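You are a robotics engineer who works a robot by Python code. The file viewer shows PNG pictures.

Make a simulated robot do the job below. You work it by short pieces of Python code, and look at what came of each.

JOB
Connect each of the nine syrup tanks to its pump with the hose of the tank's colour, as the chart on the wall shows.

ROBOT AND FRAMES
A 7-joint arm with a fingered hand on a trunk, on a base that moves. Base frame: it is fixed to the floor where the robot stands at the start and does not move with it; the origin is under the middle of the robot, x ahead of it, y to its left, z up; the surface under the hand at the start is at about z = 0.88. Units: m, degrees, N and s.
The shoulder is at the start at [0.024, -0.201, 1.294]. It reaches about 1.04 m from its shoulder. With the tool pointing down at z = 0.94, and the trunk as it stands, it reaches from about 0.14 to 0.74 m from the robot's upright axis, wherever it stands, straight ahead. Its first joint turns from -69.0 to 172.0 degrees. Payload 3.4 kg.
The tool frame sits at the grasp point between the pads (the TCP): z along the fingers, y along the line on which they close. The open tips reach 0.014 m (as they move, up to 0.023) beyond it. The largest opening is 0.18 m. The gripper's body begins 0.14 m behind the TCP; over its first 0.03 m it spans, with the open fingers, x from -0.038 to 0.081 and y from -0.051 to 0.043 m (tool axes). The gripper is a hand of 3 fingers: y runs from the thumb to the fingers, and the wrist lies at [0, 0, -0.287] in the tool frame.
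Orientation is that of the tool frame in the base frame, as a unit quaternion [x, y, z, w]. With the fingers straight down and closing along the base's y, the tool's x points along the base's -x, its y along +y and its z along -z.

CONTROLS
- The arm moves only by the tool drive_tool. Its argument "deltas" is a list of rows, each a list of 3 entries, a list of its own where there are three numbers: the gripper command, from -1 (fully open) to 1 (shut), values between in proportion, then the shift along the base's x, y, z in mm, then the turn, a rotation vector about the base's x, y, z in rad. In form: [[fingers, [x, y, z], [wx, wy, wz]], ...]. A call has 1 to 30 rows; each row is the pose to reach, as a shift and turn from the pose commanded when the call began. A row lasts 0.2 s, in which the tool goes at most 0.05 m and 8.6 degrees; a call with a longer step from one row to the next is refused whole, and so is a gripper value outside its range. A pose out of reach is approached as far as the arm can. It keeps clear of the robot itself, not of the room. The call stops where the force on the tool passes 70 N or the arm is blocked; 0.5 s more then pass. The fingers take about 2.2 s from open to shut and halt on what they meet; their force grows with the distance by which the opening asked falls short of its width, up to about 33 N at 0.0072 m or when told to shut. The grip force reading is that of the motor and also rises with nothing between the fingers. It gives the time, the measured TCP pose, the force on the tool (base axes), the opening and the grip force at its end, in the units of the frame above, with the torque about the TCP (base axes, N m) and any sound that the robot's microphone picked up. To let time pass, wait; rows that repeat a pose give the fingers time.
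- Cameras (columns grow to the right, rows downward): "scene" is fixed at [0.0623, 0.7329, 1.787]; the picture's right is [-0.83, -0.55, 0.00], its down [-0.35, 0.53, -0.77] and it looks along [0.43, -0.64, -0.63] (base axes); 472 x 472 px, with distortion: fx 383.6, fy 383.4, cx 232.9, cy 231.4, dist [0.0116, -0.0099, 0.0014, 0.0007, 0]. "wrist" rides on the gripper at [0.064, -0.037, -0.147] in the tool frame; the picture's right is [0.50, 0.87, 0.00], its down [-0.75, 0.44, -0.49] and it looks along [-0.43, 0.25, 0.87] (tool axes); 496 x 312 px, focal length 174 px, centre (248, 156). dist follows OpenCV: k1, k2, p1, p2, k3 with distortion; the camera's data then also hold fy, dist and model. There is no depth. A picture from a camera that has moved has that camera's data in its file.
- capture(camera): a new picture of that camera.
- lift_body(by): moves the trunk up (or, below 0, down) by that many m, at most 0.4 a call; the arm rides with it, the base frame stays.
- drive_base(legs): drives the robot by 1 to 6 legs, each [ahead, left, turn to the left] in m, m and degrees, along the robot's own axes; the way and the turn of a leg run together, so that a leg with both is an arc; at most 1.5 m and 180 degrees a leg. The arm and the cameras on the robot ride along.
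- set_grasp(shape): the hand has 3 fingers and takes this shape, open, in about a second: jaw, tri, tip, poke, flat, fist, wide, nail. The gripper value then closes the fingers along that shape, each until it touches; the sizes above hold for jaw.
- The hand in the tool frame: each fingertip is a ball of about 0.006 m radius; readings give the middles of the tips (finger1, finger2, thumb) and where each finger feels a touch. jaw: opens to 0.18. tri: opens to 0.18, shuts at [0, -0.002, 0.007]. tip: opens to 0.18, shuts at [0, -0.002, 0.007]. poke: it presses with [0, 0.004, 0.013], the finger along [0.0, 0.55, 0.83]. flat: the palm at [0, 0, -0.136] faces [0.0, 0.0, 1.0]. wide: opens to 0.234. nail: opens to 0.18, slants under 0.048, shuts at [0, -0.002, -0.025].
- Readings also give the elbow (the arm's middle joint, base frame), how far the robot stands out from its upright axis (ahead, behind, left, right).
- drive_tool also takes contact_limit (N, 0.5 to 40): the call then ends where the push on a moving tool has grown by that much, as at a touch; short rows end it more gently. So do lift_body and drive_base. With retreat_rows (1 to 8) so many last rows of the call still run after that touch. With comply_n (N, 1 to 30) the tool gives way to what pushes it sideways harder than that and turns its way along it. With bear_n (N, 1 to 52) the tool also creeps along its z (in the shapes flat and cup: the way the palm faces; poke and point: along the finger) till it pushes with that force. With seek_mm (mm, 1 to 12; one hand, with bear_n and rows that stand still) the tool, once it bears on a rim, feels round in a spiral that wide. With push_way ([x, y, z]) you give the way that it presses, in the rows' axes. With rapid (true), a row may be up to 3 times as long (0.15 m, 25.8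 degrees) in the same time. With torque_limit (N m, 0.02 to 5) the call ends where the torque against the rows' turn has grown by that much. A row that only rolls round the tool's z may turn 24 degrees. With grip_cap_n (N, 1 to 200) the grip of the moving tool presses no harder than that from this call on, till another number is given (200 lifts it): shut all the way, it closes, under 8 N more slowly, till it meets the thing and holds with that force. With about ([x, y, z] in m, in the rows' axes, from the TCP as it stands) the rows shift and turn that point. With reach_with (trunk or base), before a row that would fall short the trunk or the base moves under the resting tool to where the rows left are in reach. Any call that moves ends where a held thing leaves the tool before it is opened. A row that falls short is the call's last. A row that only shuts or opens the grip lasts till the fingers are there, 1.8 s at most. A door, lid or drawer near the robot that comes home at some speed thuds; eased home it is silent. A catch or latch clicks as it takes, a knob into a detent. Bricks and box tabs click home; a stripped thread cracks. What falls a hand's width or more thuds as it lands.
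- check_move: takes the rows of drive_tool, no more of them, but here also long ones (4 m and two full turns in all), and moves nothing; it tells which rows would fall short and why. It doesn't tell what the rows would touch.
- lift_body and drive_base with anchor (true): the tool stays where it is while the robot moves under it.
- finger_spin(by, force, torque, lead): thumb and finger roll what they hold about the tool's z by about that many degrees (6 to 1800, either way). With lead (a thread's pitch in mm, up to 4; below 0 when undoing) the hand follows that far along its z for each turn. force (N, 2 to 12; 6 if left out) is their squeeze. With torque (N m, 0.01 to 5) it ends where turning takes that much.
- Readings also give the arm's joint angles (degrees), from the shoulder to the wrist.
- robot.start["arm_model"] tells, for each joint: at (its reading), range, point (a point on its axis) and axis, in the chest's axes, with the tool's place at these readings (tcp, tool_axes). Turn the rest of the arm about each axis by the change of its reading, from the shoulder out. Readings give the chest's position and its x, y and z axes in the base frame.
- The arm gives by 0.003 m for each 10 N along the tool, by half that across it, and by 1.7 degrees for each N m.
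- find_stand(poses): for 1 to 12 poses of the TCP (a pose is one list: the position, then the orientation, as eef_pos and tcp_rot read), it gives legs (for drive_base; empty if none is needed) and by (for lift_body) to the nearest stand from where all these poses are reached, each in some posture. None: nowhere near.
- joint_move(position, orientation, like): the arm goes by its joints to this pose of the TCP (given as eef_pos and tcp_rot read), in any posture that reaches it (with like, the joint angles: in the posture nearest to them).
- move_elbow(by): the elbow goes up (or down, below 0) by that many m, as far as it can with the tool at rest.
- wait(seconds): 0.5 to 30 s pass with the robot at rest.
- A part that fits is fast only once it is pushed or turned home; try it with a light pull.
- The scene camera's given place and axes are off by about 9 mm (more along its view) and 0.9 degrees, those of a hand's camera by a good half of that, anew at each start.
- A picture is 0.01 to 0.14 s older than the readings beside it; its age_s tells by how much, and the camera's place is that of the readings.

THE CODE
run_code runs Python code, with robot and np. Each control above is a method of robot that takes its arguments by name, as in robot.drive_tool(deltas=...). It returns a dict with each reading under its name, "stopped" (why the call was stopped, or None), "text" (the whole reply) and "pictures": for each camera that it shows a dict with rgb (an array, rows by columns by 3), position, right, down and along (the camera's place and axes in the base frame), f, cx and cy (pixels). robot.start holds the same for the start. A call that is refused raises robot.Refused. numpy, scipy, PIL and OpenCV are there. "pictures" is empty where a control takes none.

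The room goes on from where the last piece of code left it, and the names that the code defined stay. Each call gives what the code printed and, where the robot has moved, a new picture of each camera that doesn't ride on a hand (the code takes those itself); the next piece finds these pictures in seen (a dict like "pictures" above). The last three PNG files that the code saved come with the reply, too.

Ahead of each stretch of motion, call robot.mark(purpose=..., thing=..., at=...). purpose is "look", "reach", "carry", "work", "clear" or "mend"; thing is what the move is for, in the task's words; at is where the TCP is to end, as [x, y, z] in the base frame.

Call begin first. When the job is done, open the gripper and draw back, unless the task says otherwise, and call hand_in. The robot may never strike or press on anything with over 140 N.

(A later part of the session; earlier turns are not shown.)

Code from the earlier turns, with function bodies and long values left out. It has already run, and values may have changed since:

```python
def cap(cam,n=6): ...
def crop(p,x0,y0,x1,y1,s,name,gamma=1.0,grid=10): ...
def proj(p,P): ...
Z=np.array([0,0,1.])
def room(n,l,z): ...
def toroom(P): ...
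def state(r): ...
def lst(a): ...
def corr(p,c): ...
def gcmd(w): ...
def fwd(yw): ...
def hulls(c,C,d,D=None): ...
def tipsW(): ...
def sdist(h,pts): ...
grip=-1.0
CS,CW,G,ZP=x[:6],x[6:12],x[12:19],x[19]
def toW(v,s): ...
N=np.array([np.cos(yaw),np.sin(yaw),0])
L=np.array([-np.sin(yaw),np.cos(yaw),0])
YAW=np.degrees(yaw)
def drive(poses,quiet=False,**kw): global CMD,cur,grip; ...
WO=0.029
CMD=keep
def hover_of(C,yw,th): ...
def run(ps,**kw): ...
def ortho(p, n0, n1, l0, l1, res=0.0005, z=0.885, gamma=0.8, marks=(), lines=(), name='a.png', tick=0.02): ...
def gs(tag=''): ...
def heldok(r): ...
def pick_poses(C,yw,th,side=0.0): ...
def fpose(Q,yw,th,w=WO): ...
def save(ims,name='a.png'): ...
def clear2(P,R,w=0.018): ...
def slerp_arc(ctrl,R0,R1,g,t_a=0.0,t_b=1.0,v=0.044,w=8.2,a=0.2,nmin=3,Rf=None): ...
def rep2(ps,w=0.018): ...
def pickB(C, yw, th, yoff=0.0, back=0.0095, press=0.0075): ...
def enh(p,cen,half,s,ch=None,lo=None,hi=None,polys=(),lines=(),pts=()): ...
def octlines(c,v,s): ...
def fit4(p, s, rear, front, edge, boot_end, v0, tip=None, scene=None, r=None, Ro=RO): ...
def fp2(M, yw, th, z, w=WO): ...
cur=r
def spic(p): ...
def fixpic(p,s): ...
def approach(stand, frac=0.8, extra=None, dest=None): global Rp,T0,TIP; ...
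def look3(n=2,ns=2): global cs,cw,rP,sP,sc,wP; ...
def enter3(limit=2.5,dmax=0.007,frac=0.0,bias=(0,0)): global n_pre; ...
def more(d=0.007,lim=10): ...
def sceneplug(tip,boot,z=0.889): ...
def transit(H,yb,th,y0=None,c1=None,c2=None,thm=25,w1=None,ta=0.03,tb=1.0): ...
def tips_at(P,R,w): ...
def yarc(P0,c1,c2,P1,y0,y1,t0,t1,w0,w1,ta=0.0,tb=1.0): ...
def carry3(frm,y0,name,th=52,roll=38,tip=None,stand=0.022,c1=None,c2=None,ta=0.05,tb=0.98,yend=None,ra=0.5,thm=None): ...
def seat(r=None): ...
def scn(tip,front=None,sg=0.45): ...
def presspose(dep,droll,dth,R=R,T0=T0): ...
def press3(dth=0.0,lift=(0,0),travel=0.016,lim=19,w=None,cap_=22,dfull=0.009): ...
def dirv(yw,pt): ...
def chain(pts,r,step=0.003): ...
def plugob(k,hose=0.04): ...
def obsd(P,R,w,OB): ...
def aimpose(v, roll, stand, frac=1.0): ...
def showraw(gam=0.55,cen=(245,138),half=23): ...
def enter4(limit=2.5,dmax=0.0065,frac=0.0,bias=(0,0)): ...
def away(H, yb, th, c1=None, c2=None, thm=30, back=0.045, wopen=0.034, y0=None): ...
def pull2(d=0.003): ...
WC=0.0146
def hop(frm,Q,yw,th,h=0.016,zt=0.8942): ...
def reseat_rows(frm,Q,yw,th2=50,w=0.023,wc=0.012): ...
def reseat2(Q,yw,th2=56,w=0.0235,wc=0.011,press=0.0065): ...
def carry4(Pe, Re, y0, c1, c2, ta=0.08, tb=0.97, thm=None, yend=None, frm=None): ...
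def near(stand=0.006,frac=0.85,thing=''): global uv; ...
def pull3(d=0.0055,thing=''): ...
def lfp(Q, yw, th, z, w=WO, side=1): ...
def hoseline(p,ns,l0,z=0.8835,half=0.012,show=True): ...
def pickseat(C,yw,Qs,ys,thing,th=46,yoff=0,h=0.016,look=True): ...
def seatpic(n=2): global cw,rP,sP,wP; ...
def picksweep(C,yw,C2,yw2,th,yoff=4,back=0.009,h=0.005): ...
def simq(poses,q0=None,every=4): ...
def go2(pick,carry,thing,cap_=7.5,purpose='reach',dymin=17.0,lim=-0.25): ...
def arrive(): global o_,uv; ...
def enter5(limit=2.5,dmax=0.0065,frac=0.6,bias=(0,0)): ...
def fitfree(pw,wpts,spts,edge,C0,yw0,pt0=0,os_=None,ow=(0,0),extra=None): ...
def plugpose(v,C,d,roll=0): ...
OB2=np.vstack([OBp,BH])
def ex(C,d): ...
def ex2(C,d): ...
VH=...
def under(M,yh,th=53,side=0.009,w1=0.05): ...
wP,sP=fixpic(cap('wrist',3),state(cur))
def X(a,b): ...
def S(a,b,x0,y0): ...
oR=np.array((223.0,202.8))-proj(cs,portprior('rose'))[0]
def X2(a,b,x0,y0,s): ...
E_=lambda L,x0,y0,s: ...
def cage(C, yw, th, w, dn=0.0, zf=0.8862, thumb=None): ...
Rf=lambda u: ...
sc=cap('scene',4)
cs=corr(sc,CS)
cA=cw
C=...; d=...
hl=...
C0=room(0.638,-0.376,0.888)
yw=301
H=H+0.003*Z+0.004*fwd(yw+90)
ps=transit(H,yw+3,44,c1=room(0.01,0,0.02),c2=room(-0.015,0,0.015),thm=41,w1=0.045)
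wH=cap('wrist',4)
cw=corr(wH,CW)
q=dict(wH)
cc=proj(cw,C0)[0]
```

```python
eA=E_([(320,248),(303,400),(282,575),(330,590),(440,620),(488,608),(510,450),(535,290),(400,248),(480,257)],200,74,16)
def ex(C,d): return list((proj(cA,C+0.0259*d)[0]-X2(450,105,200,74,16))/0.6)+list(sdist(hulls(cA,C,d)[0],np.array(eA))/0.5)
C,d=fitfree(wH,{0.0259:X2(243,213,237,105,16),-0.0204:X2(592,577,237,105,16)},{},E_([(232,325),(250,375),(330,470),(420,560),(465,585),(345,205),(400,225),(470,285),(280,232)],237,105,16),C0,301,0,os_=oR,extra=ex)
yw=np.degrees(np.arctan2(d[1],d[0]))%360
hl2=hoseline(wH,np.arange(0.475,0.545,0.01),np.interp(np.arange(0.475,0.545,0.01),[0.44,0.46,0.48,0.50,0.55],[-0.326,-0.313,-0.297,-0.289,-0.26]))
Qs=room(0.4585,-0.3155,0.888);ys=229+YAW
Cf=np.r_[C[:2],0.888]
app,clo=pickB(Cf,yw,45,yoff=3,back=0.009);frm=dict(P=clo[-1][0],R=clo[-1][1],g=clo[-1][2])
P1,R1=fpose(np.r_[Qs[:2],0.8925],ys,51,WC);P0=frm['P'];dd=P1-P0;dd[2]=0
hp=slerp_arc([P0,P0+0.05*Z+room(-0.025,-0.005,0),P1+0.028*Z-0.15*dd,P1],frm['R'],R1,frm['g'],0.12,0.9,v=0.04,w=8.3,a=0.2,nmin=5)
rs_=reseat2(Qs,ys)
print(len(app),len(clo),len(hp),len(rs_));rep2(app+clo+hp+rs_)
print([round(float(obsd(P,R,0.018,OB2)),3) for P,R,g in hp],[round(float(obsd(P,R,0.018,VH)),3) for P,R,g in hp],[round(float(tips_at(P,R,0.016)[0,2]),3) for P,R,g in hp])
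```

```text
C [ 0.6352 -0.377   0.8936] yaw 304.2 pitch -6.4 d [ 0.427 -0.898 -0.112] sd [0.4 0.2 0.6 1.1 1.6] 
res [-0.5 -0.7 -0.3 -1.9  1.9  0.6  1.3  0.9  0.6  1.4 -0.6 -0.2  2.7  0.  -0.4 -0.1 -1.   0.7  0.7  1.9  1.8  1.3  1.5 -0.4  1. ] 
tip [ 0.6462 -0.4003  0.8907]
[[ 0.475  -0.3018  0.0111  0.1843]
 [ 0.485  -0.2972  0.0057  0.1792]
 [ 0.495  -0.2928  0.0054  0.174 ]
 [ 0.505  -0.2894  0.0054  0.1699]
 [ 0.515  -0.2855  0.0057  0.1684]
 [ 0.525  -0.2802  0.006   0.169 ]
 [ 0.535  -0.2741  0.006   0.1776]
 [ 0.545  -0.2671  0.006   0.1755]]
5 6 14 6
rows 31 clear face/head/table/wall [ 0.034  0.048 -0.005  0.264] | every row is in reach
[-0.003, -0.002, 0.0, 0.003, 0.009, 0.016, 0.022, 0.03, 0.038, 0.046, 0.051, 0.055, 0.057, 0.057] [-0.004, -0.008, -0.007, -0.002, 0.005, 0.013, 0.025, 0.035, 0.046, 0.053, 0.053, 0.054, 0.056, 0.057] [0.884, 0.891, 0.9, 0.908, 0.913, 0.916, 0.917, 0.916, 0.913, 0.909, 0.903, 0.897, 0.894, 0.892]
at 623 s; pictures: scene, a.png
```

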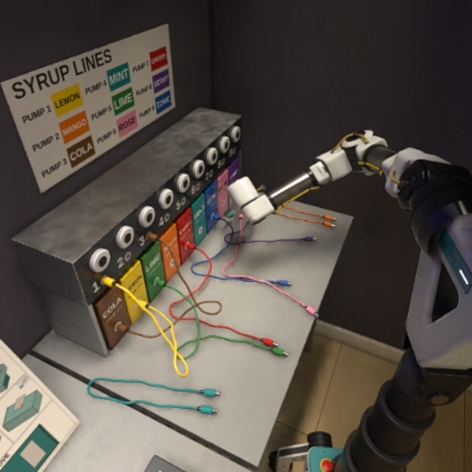

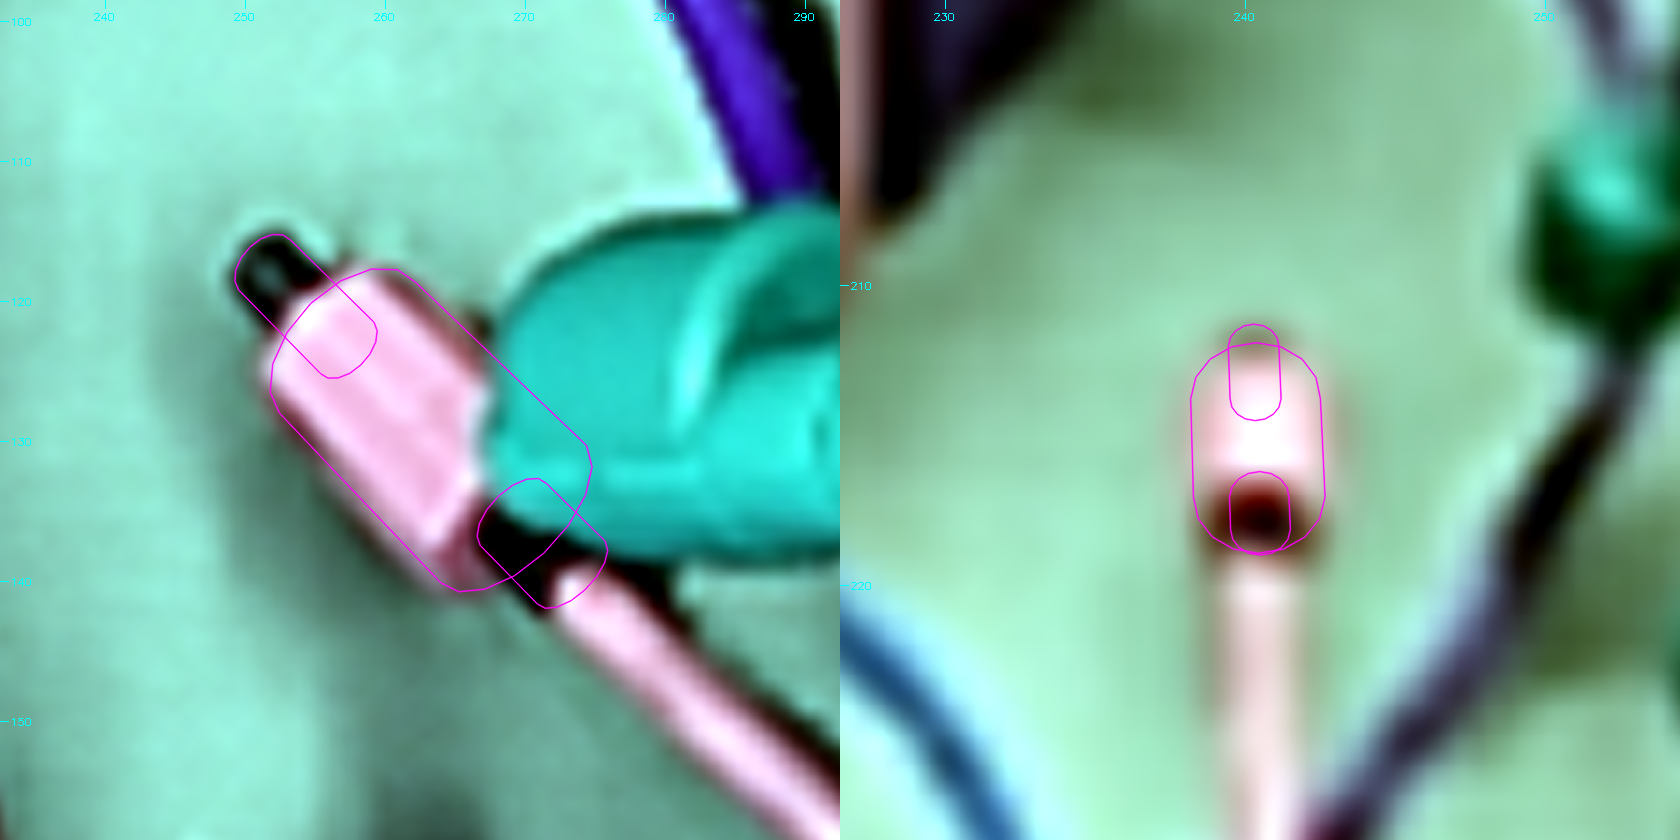

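```python
C,d=fitfree(wH,{0.0259:X2(243,213,237,105,16),-0.0204:X2(592,577,237,105,16)},{},E_([(232,325),(250,375),(330,470),(420,560),(465,585),(345,205),(400,225),(470,285),(280,232)],237,105,16),C0,301,0,os_=oR,extra=lambda C,d:[(C[2]-0.8895)/0.0003,(d[2]+0.05)/0.02])
yw=np.degrees(np.arctan2(d[1],d[0]))%360
Qs=room(0.4585,-0.3175,0.888);ys=229+YAW;Cf=np.r_[C[:2],0.888]
app,clo=pickB(Cf,yw,45,yoff=3,back=0.009);frm=dict(P=clo[-1][0],R=clo[-1][1],g=clo[-1][2])
P1,R1=fpose(np.r_[Qs[:2],0.8925],ys,51,WC);P0=frm['P'];dd=P1-P0;dd[2]=0
hp=slerp_arc([P0,P0+0.065*Z+room(-0.01,-0.006,0),P1+0.028*Z-0.15*dd,P1],frm['R'],R1,frm['g'],0.12,0.9,v=0.042,w=8.4,a=0.15,nmin=5)
rs_=reseat2(Qs-0.001*fwd(ys),ys);print(len(hp),[round(float(obsd(P,R,0.018,VH)),3) for P,R,g in hp])
def pick_hop(app,clo,hp,rs_,thing):
    robot.mark(purpose='reach',thing=thing,at=lst(clo[-1][0]))
    r=drive(app+clo,grip_cap_n=7.5);gs('closed');sz=seat();print('contact z',sz)
    if r['stopped'] or not heldok(r) or r['grip_force']<4 or sz[:2].mean()>1.8: print('NOT WELL HELD');seatpic();return False
    robot.mark(purpose='carry',thing=thing+', rested on a hose to deepen the grip',at=lst(rs_[-1][0]))
    r=run(hp+rs_);gs('reseated');print('contact z',seat());seatpic();return r['stopped'] is None
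ok=pick_hop(app,clo,hp,rs_,'pink hose plug')
```

```text
C [ 0.6381 -0.3789  0.8896] yaw 302.0 pitch -3.1 d [ 0.394 -0.917 -0.054] sd [0.4 0.3 0.3 1.2 1. ] 
res [-1.6 -1.6 -1.5 -1.3  1.1  0.1  0.7  0.1  1.1  1.3  0.   0.9  2.5  0.3 -0.2] 
tip [ 0.6483 -0.4027  0.8882]
13 [-0.006, -0.004, 0.003, 0.007, 0.013, 0.019, 0.03, 0.038, 0.048, 0.053, 0.052, 0.055, 0.056]
t=625.9 room [ 0.6348 -0.3702  0.8937] err [-0.2  1.5  1.5] F [-1.   0.2  6.3] w 0.0228 gf 6.5 q [  8  72 -41  97  22 -81 -59] elb [ 0.24 -0.34  1.24]  
      touch [[0.0089, 0.0052, 0.0068], [-0.0083, 0.0043, 0.006], [0.0003, -0.0121, 0.0088]] tips [[0.0123, 0.0055, 0.0064], [-0.0135, 0.0045, 0.0058], [0.0001, -0.0149, 0.0056]]
   closed F y 5.0 halfx 12.9  T y -14.9  dy 19.9 dz -0.5 gf 6.5 touch [True, True, True]  W [0.8852 0.8865 0.9003]
contact z [-2.8 -1.6  8. ]
t=630.4 room [ 0.4596 -0.314   0.8937] err [-0.   2.2  1.4] F [0.5 1.7 8.4] w 0.0175 gf 7.7 q [  48   64  -82   85   70 -115   -2] elb [ 0.34 -0.28  1.25]  
      touch [[0.0069, 0.0, 0.0042], [-0.0099, 0.003, 0.0068], [0.0001, -0.0091, 0.008]] tips [[0.0106, -0.0004, 0.0047], [-0.0131, 0.004, 0.0068], [-0.0007, -0.012, 0.0064]]
   reseated F y 1.8 halfx 11.9  T y -12.0  dy 13.8 dz 0.7 gf 7.7 touch [True, True, True]  W [0.8914 0.8866 0.9001]
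contact z [ 3.3 -0.6  8.8]
at 630 s; pictures: scene, a.png
```

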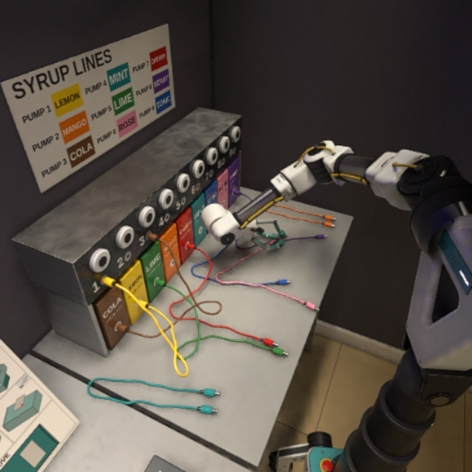

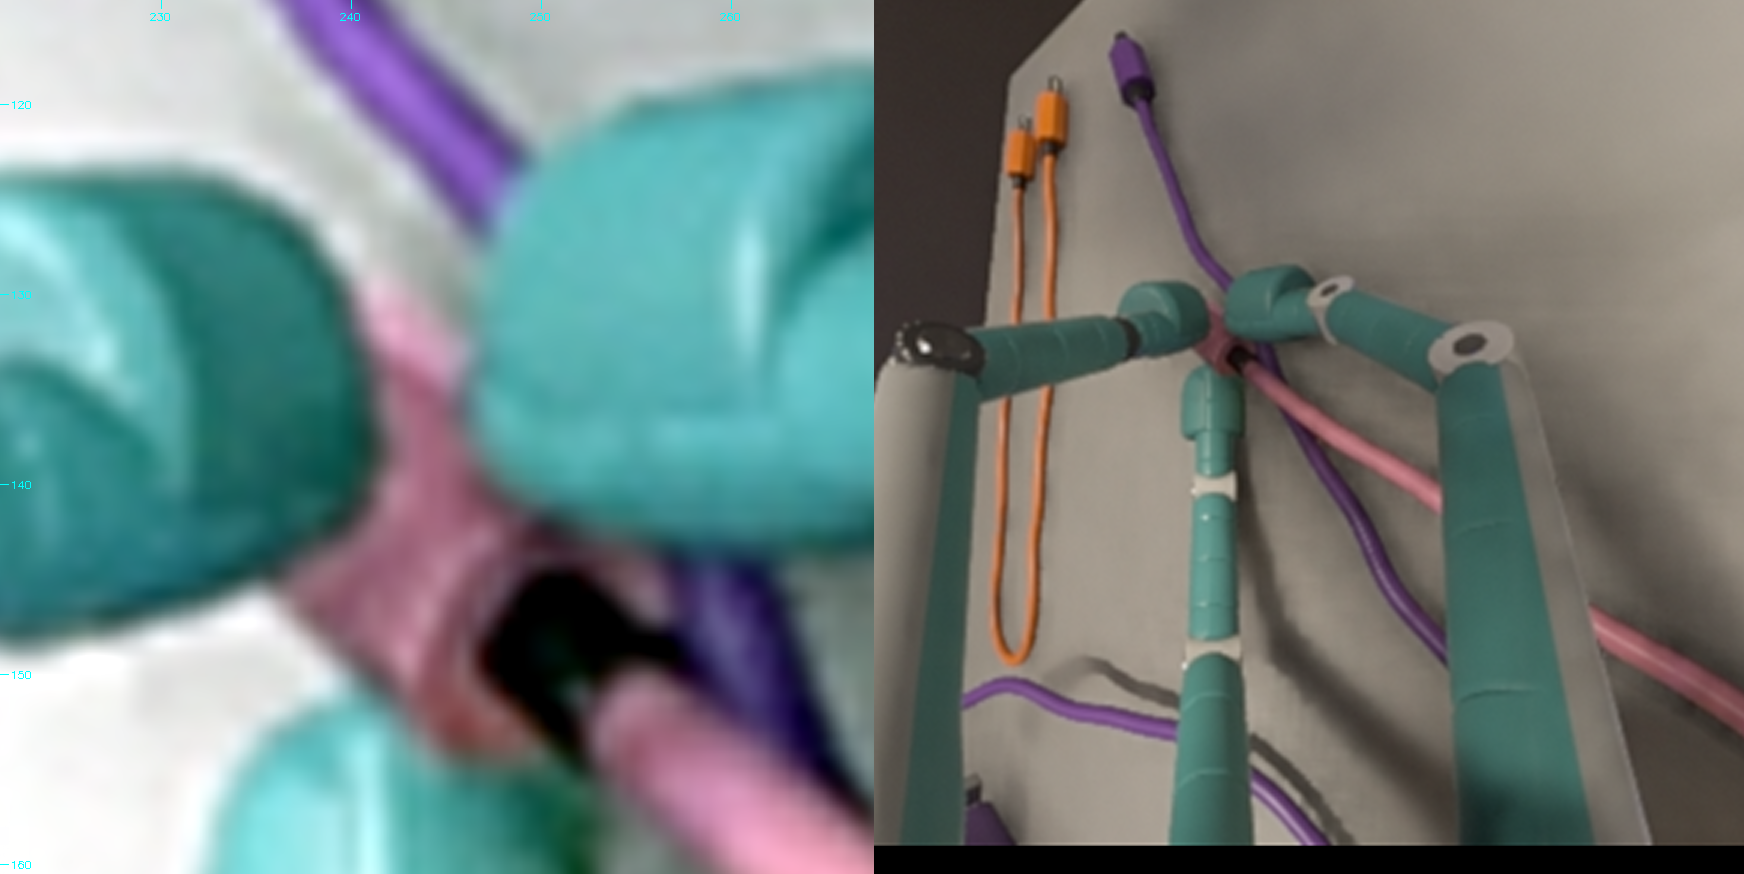

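```python
sc=cap('scene',3);cs=corr(sc,CS)
o=ortho(wP,0.36,0.56,-0.40,-0.22,res=0.00025,z=0.8835,marks=[(room(n_,l_,0),0.001) for n_,l_ in hl[:,:2]]+[(room(n_,l_,0),0.002) for n_,l_ in hl2[:,:2]]+[(Qs,0.003)],name=None)
save([o,crop(sc,240,205,330,275,10,None,0.8)],'a.png')
print(toroom(tipsW()).round(4))
```

```text
[[ 0.4489 -0.3101  0.8914]
 [ 0.4672 -0.3252  0.8866]
 [ 0.4522 -0.3234  0.9001]]
at 630 s; pictures: a.png
```

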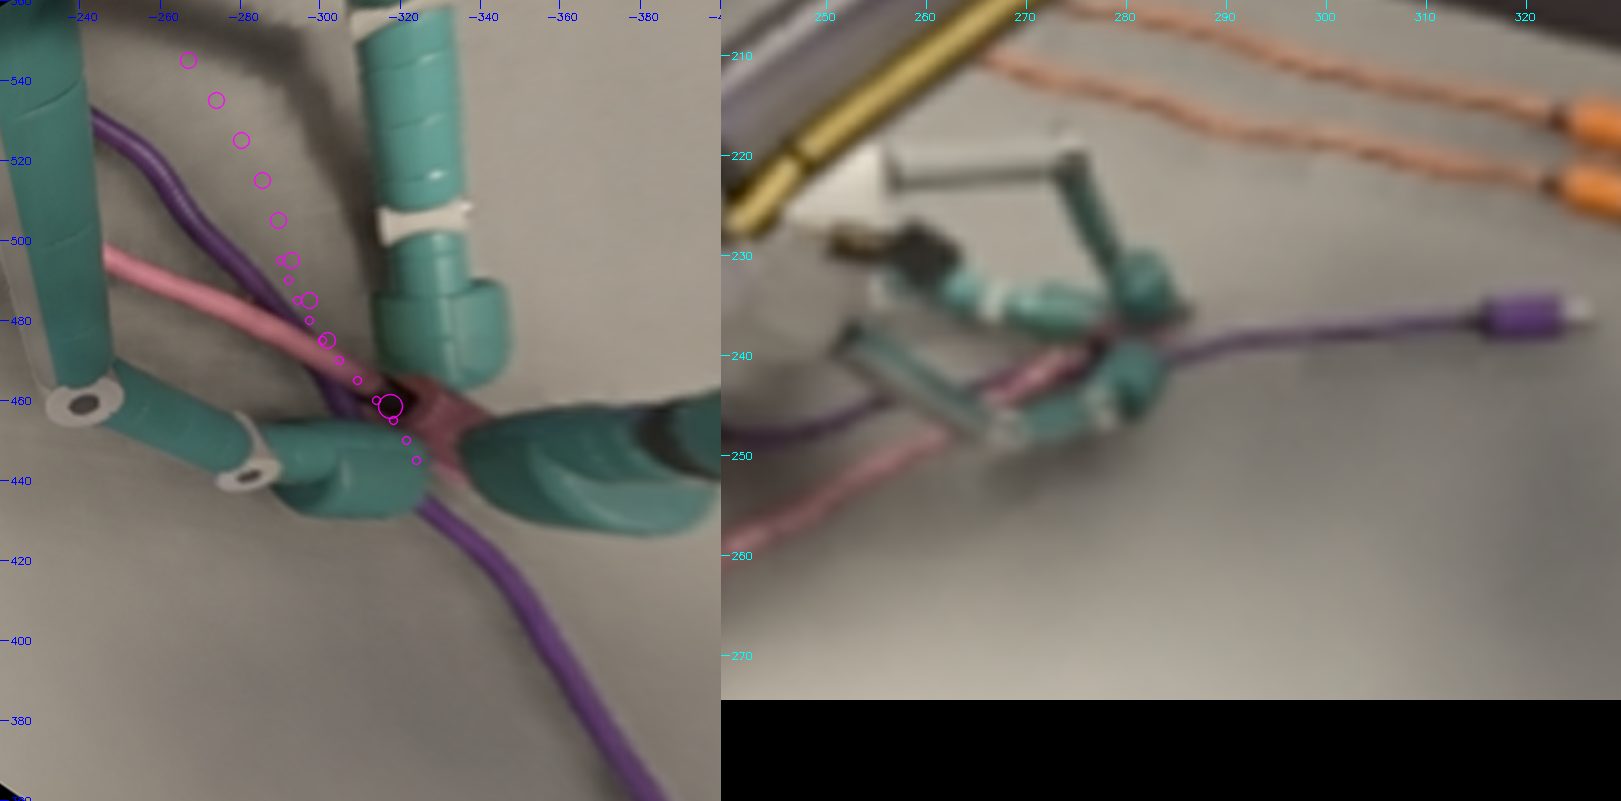

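```python
err=toroom(state(cur)['P']-CMD['P']);print(err)
Q2=room(0.4523,-0.3108,0.888)-room(0,0.0012,0)
frm=dict(P=CMD['P'].copy(),R=CMD['R'],g=grip)
P1,R1=fpose(np.r_[Q2[:2],0.8935],ys,55,WC);P0=frm['P']
hp=[(P0+0.008*Z,frm['R'],grip),(0.8*P0+0.2*P1+0.016*Z,frm['R'],grip),(0.2*P0+0.8*P1+0.010*Z,R1,grip),(P1+0.004*Z,R1,grip),(P1,R1,grip)]
rs_=reseat2(Q2,ys)
robot.mark(purpose='mend',thing='pink hose plug, rest it on the violet hose to deepen the grip',at=lst(rs_[-1][0]))
r=drive(hp+rs_);gs('reseated');print(seat());seatpic()
```

```text
[-0.      0.0022  0.0014]
t=633.3 room [ 0.4525 -0.3109  0.8941] err [-0.3  0.6  1.8] F [-0.8  0.1  5.1] w 0.0184 gf 7.6 q [  51   65  -87   88   72 -113    0] elb [ 0.34 -0.28  1.26]  
      touch [[0.0068, 0.002, 0.0076], [-0.0128, 0.0041, 0.0068], [-0.0011, -0.0111, 0.0081]] tips [[0.0117, 0.0034, 0.006], [-0.0146, 0.004, 0.0074], [-0.0002, -0.0137, 0.0055]]
   reseated F y 3.7 halfx 13.2  T y -13.7  dy 17.4 dz -1.2 gf 7.6 touch [True, True, True]  W [0.8879 0.8867 0.9023]
[ 0.1 -1.1 10.7]
at 633 s; pictures: scene, a.png
```

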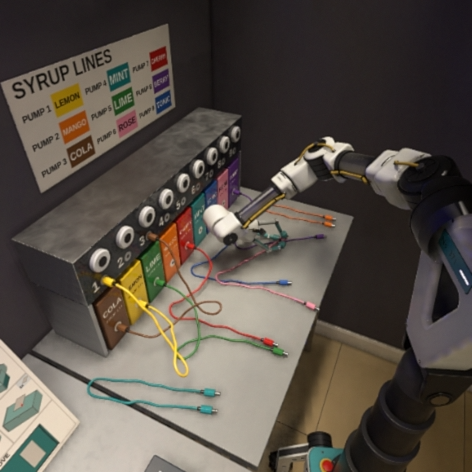

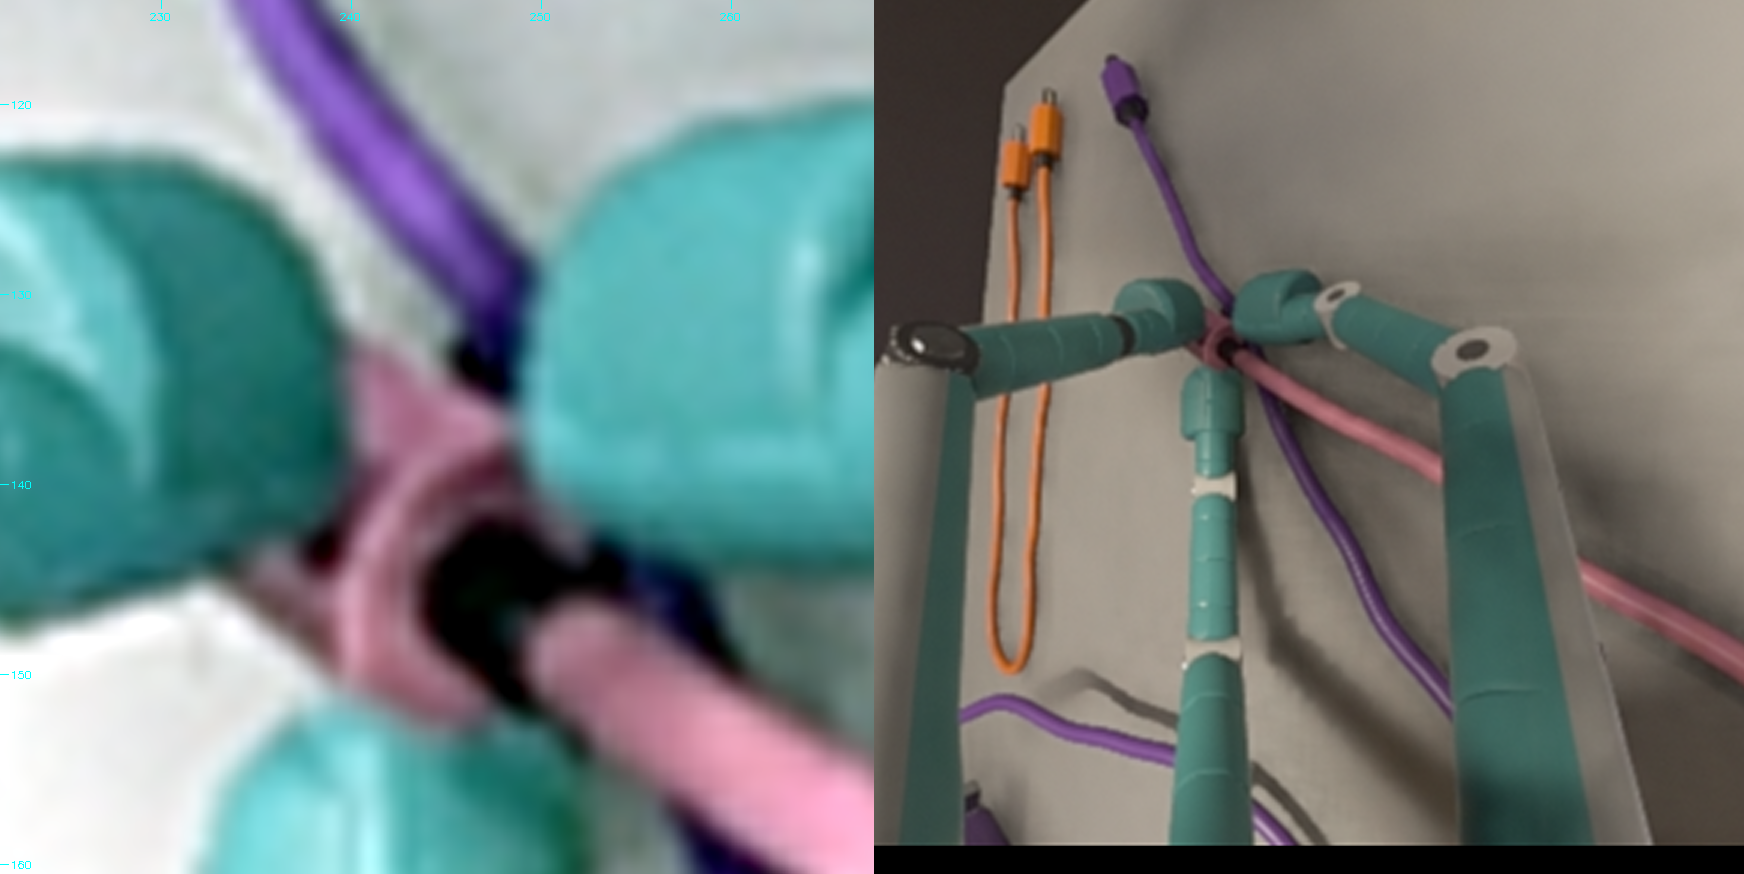

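```python
v0=np.r_[-0.004,-0.003,0.012,62,-20,0]
v=fit4(wP,sP,{},{},[X(*e) for e in[(225,572),(280,622),(345,680),(420,722),(470,722),(355,348),(430,380),(500,425),(590,545)]],X(572,650),v0)
C_,d_=toW(v,sP);print(toroom(C_).round(4),np.degrees(np.arctan2(d_@L,d_@N))%360)
q=dict(wP);q['rgb']=255*(wP['rgb']/255)**0.6
o=ortho(wP,0.38,0.54,-0.38,-0.24,res=0.0002,z=0.8835,marks=[(Q2,0.002)]+[(t,0.006) for t in tipsW()[:2]],lines=[(C_-0.02*d_,C_+0.026*d_)],name=None)
save([enh(q,(245,138),23,19,lines=octlines(cw,v,sP),polys=hulls(cw,C_,d_)[1:]),o])
```

```text
v [  -0.0067   -0.0053    0.0185   55.9585  -15.7249 -172.8269] sd [0.8 0.7 1.5 4.4 1.9 5.2] 
res [-1.7 -0.8  0.3 -0.4  0.6 -1.6 -0.  -0.3 -0.7 -0.2 -0.  -0.1  1.1 -0.6  0.1]
along [-19.3 -11.4  -7.3] above [-0.3 -1.5 14.2] side [ 12.4 -12.7   3.5] tip px [227.4 132.5] dir [-0.43  -0.903 -0.001] tip rel [-268.2   12.8  -53. ]
[ 0.4462 -0.3285  0.8881] 244.5069078060604
at 633 s; pictures: a.png
```

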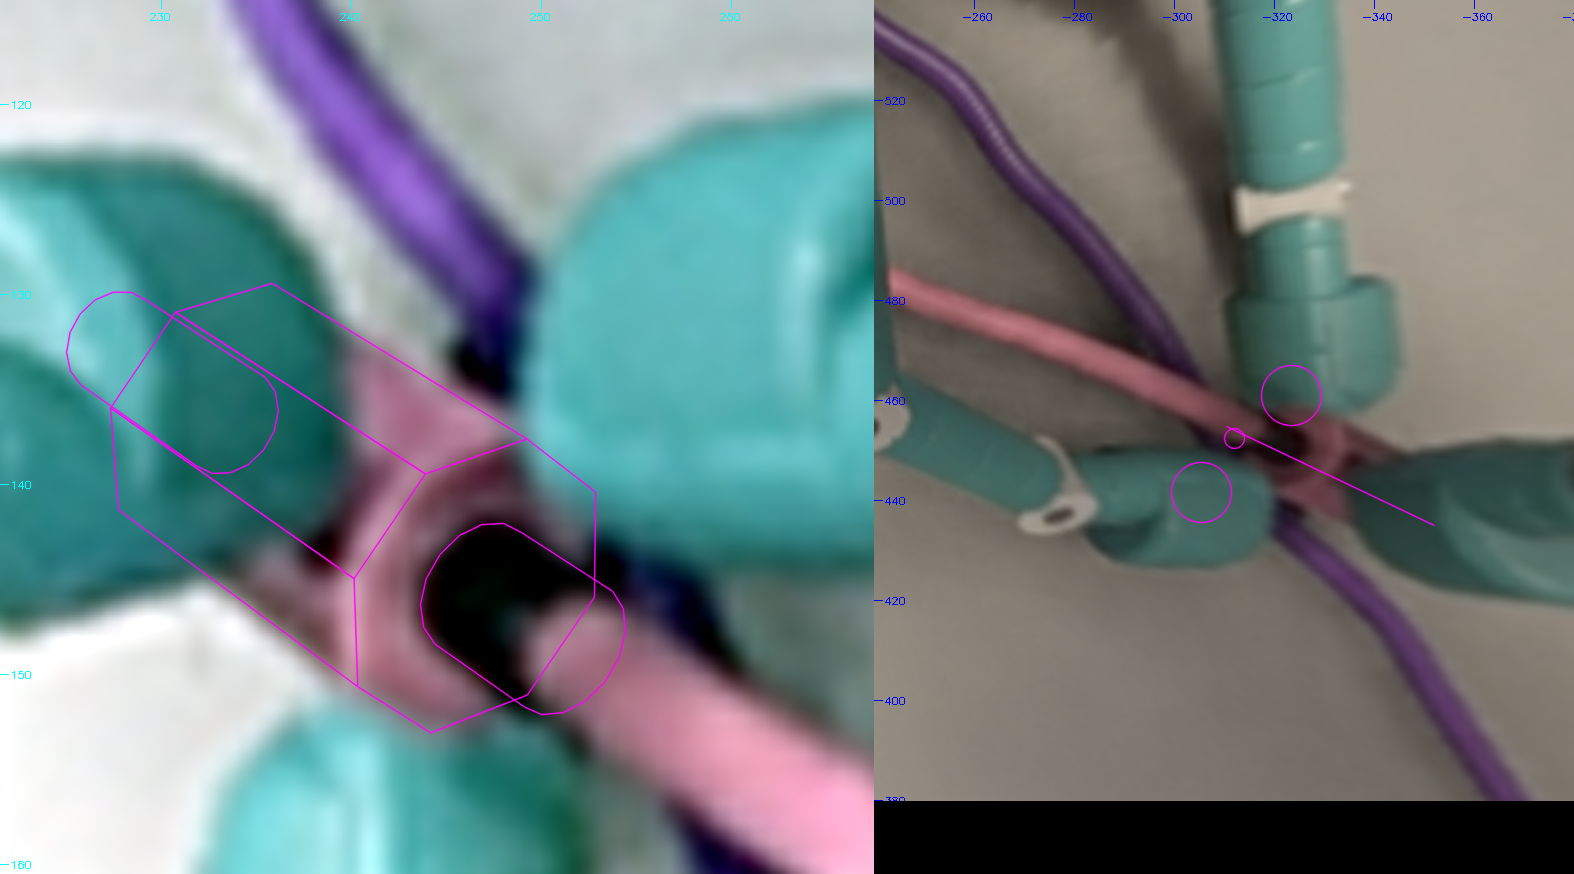

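```python
sc=cap('scene',6);cs=corr(sc,CS);wP,sP=fixpic(cap('wrist',4),state(cur));cw=corr(wP,CW)
T=tipsW();cc=proj(cs,C_)[0];print(cc,proj(cs,T))
polys=[h for h in hulls(cs,C_,d_)]+[proj(cs,t+0.0063*(np.cos(np.linspace(0,6.28,20))[:,None]*cs['right']+np.sin(np.linspace(0,6.28,20))[:,None]*cs['down'])) for t in T]
save([enh(sc,(281,238),13,33),enh(sc,(281,238),13,33,polys=polys)],'a.png')
q=dict(wP);q['rgb']=255*(wP['rgb']/255)**0.5
save([enh(q,(243,142),18,40)],'b.png')
```

```text
[283.5448 237.6912] [[282.5601 241.8876]
 [279.182  237.6747]
 [283.5433 236.1678]]
at 633 s; pictures: a.png, b.png
```

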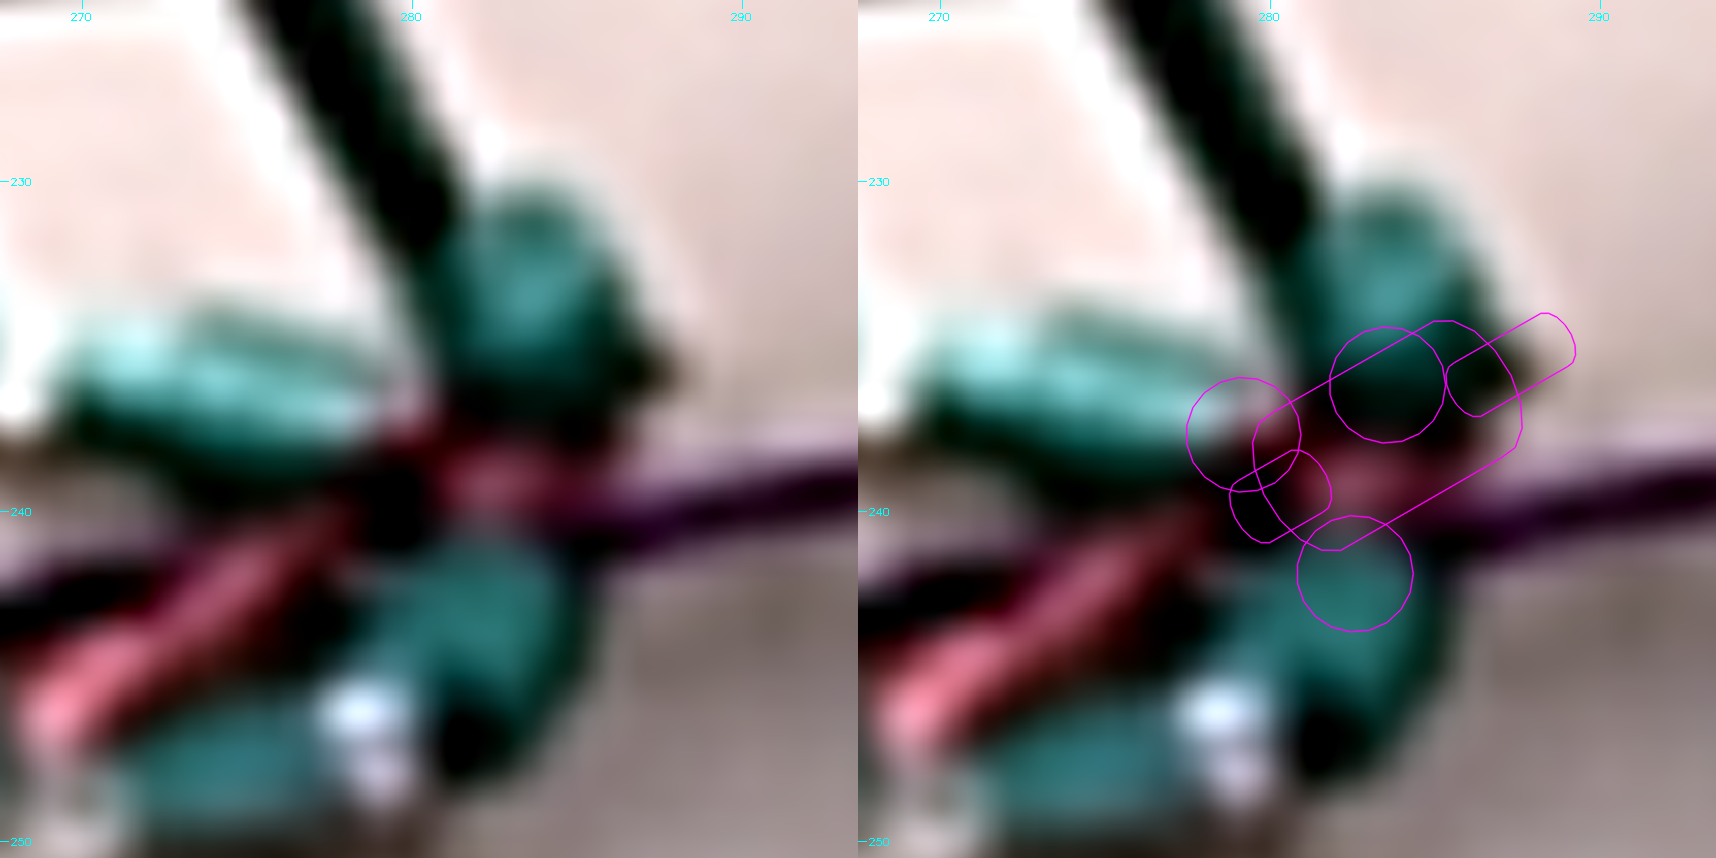

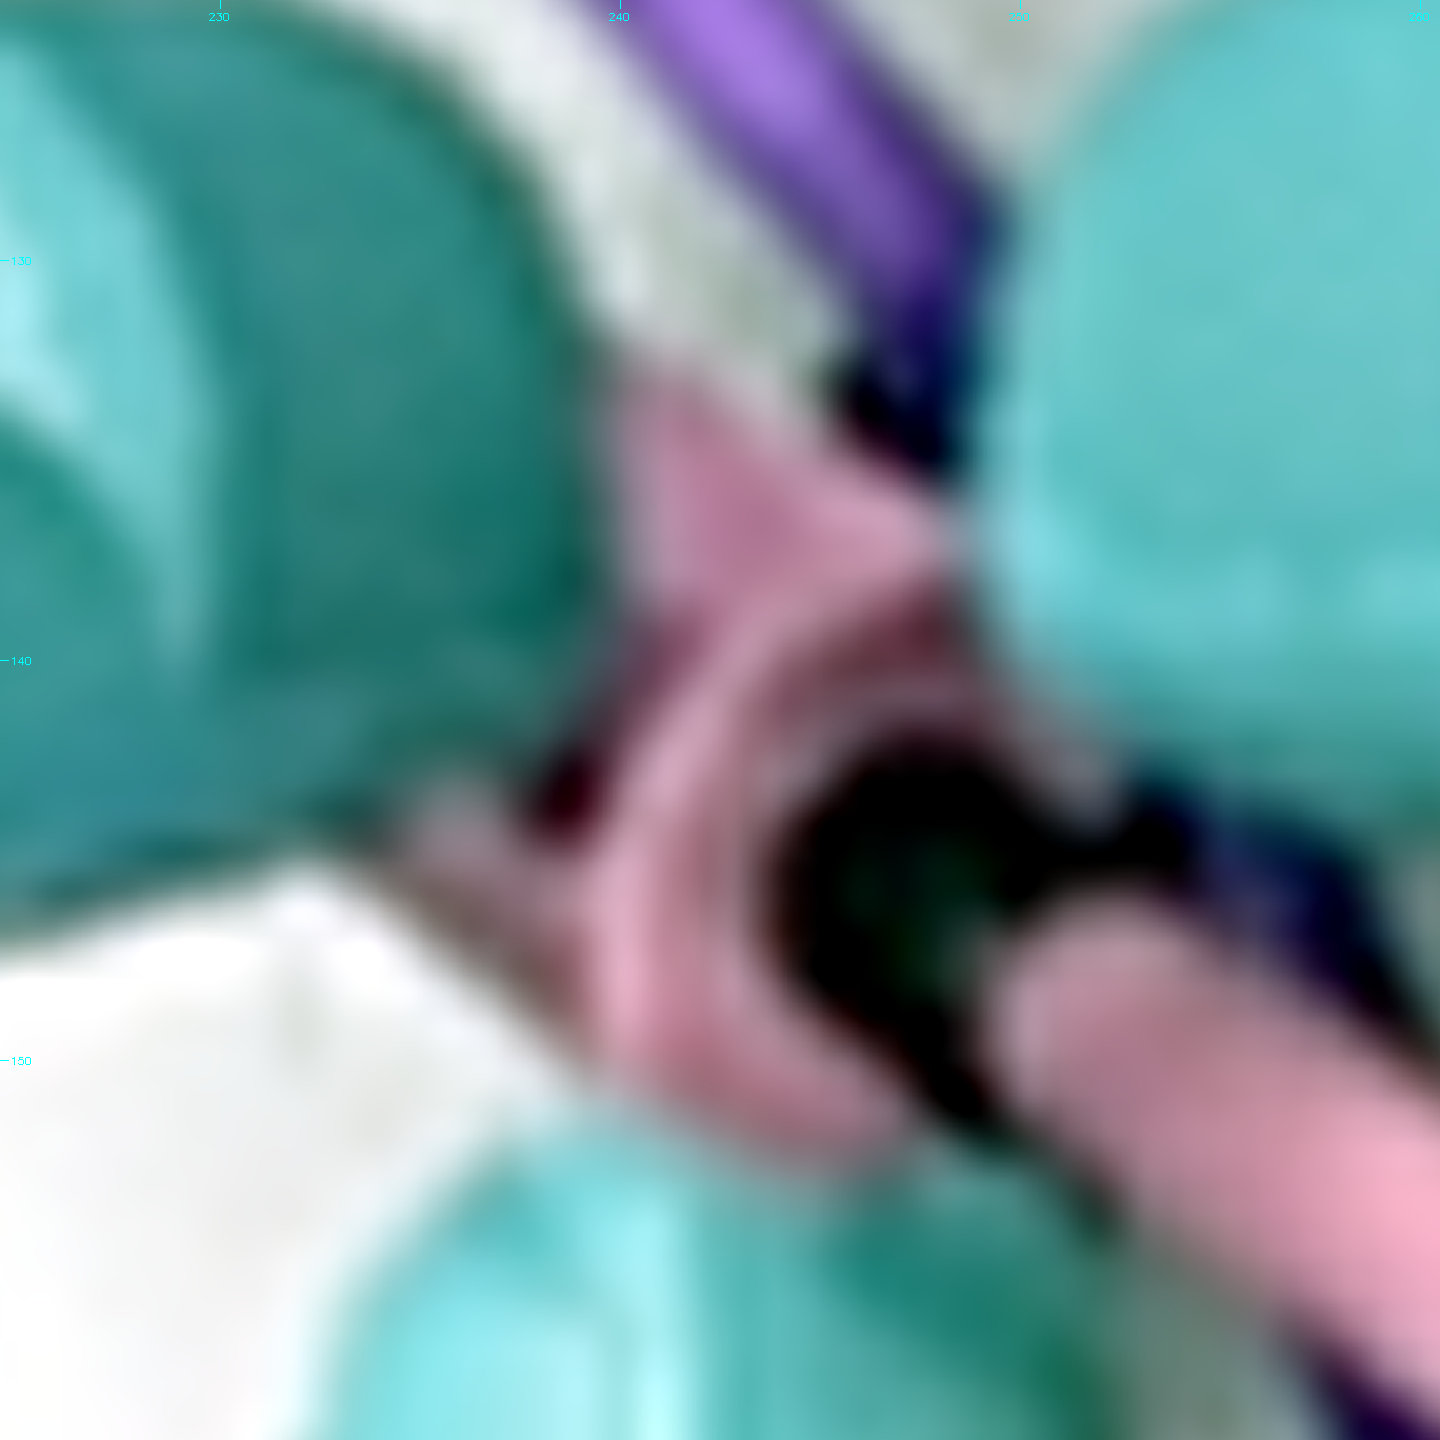

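```python
Cn=room(0.4465,-0.327,0.888);yn=244+YAW;lf=fwd(yn+90);M0=Cn-0.007*fwd(yn)
g=gcmd(WO);s=state(cur)
Fm=tipsW()[:2].mean(0)
ps=[fp2(Fm,ys+2,53,0.888),fp2(0.6*Fm+0.4*M0,ys+7,50,0.8935),fp2(M0,yn-2,48,0.895),fp2(M0+0.007*lf,yn,47,0.895),fp2(M0+0.016*lf,yn+2,46,0.8945),fp2(M0+0.026*lf,yn+4,46,0.892),fp2(M0+0.034*lf,yn+6,46,0.8905),fp2(M0+0.037*lf,yn+6,46,0.8905),fp2(M0+0.0335*lf,yn+6,46,0.892)]
rep2(ps,WO)
robot.mark(purpose='mend',thing='pink hose plug, nudge it onto bare table',at=lst(ps[-1][0]))
r=drive(ps);gs('swept')
wH,sH=fixpic(cap('wrist',4),state(cur));cw=corr(wH,CW);sc=cap('scene',3);cs=corr(sc,CS)
C0=Cn+0.033*lf;q=dict(wH);q['rgb']=255*(wH['rgb']/255)**0.6
o=ortho(wH,0.38,0.56,-0.42,-0.24,res=0.00025,z=0.8835,name=None)
save([enh(q,(245,138),23,19,polys=hulls(cw,C0,fwd(yn+6))),o])
```

```text
rows 9 clear face/head/table/wall [0.054 0.074 0.001 0.291] | every row is in reach
t=635.5 room [ 0.48   -0.3354  0.9032] err [ 1.1  2.1 -1.2] F [-0.2 -1.1 -0.7] w 0.0285 gf 0.1 q [  50   76  -87  104   59 -103  -12] elb [ 0.3  -0.33  1.3 ]  
   swept F y 10.4 halfx 17.8  T y -21.6  dy 32.0 dz -0.9 gf 0.1 touch []  W [0.8908 0.8905 0.9143]
at 636 s; pictures: scene, a.png
```

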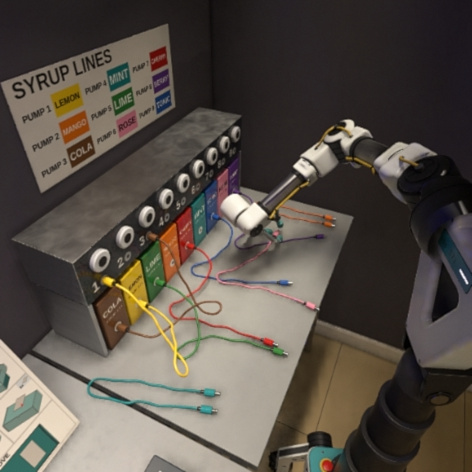

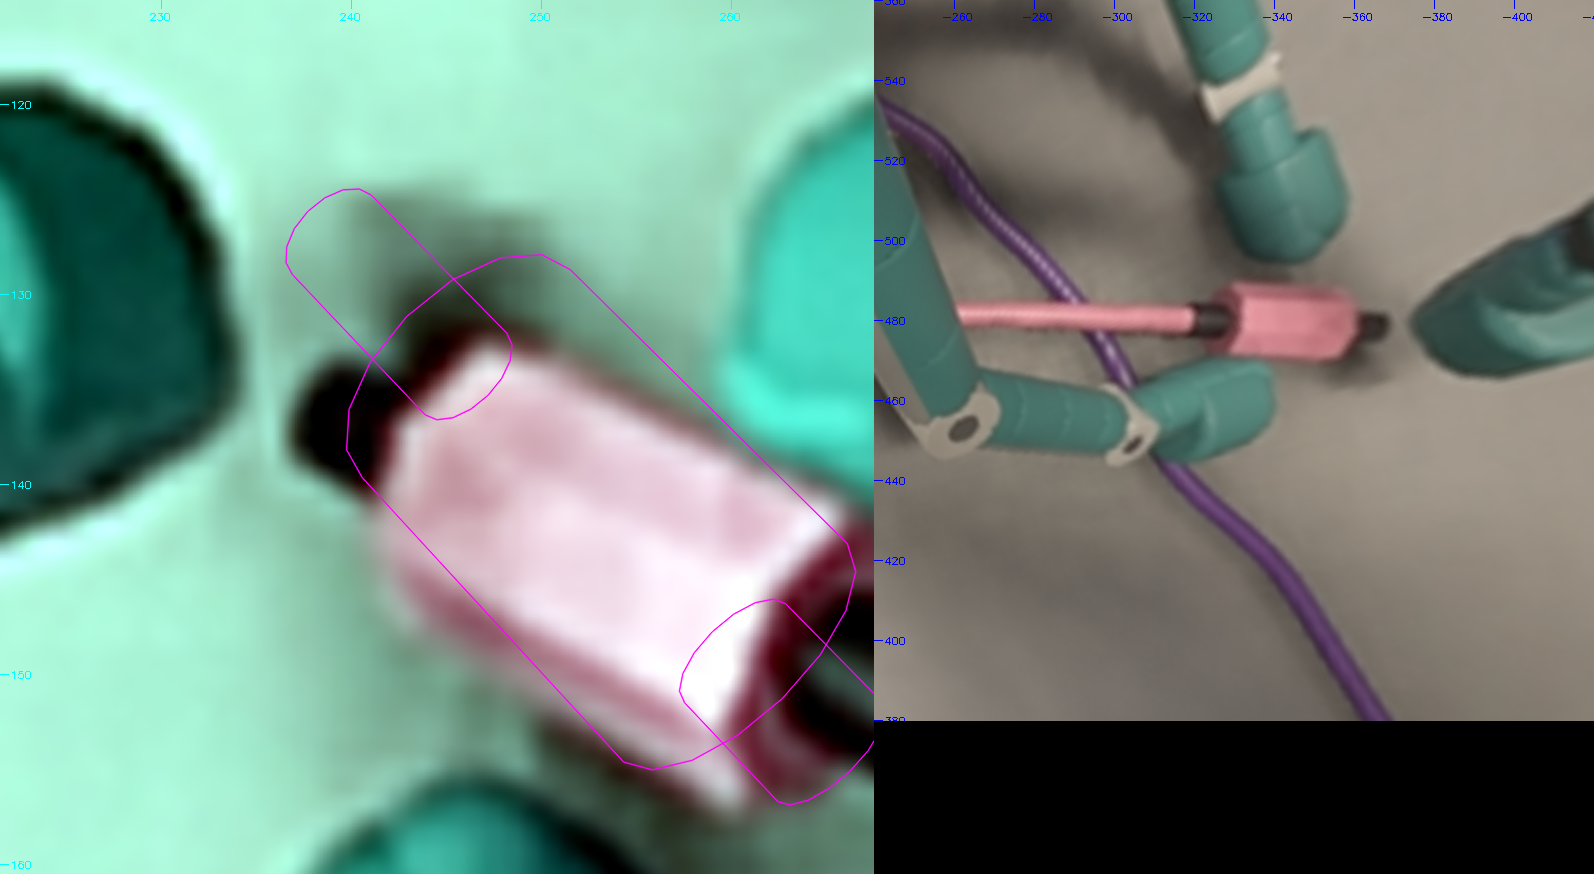

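```python
C,d=fitfree(wH,{0.0259:X(345,425)},{},[X(*e) for e in[(470,345),(530,345),(650,408),(800,485),(850,520),(370,510),(385,590),(420,630),(550,712),(730,812),(775,800),(400,420)]],room(0.481,-0.340,0.888),267+YAW,0,os_=oR,extra=lambda C,d:[(C[2]-0.8883)/0.0003,(d[2])/0.02])
yw=np.degrees(np.arctan2(d[1],d[0]))%360;Cf=np.r_[C[:2],0.888]
ns=np.arange(0.405,0.442,0.004);hl=hoseline(wH,ns,np.interp(ns,[0.40,0.42,0.44],[-0.353,-0.34,-0.317]),half=0.014)
print('heading',np.degrees(np.arctan2(-np.gradient(hl[:,1]),-np.gradient(hl[:,0])))%360)
```

```text
C [ 0.4786 -0.3377  0.8883] yaw 274.9 pitch -1.4 d [-0.068 -0.997 -0.025] sd [0.2 0.4 0.3 1.  1. ] 
res [-2.3 -2.1  1.8  0.8  0.5  0.5 -0.4  0.2 -0.3  0.4  0.9  0.7  0.   0.8  0.1 -1.2] 
tip [ 0.4769 -0.3635  0.8877]
[[ 0.405  -0.3498  0.0063  0.1665]
 [ 0.409  -0.3473  0.0066  0.177 ]
 [ 0.413  -0.3446  0.0069  0.1724]
 [ 0.417  -0.3417  0.0069  0.1723]
 [ 0.421  -0.3382  0.0072  0.1783]
 [ 0.425  -0.334   0.0075  0.1759]
 [ 0.429  -0.3294  0.0081  0.1753]
 [ 0.433  -0.3246  0.0078  0.1776]
 [ 0.437  -0.3205  0.0075  0.1654]
 [ 0.441  -0.3166  0.0072  0.1623]]
heading [211.4875 213.0239 215.2316 218.8775 223.9053 227.5638 229.4492 228.0484 225.1785 224.2748]
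at 636 s; pictures: a.png
```

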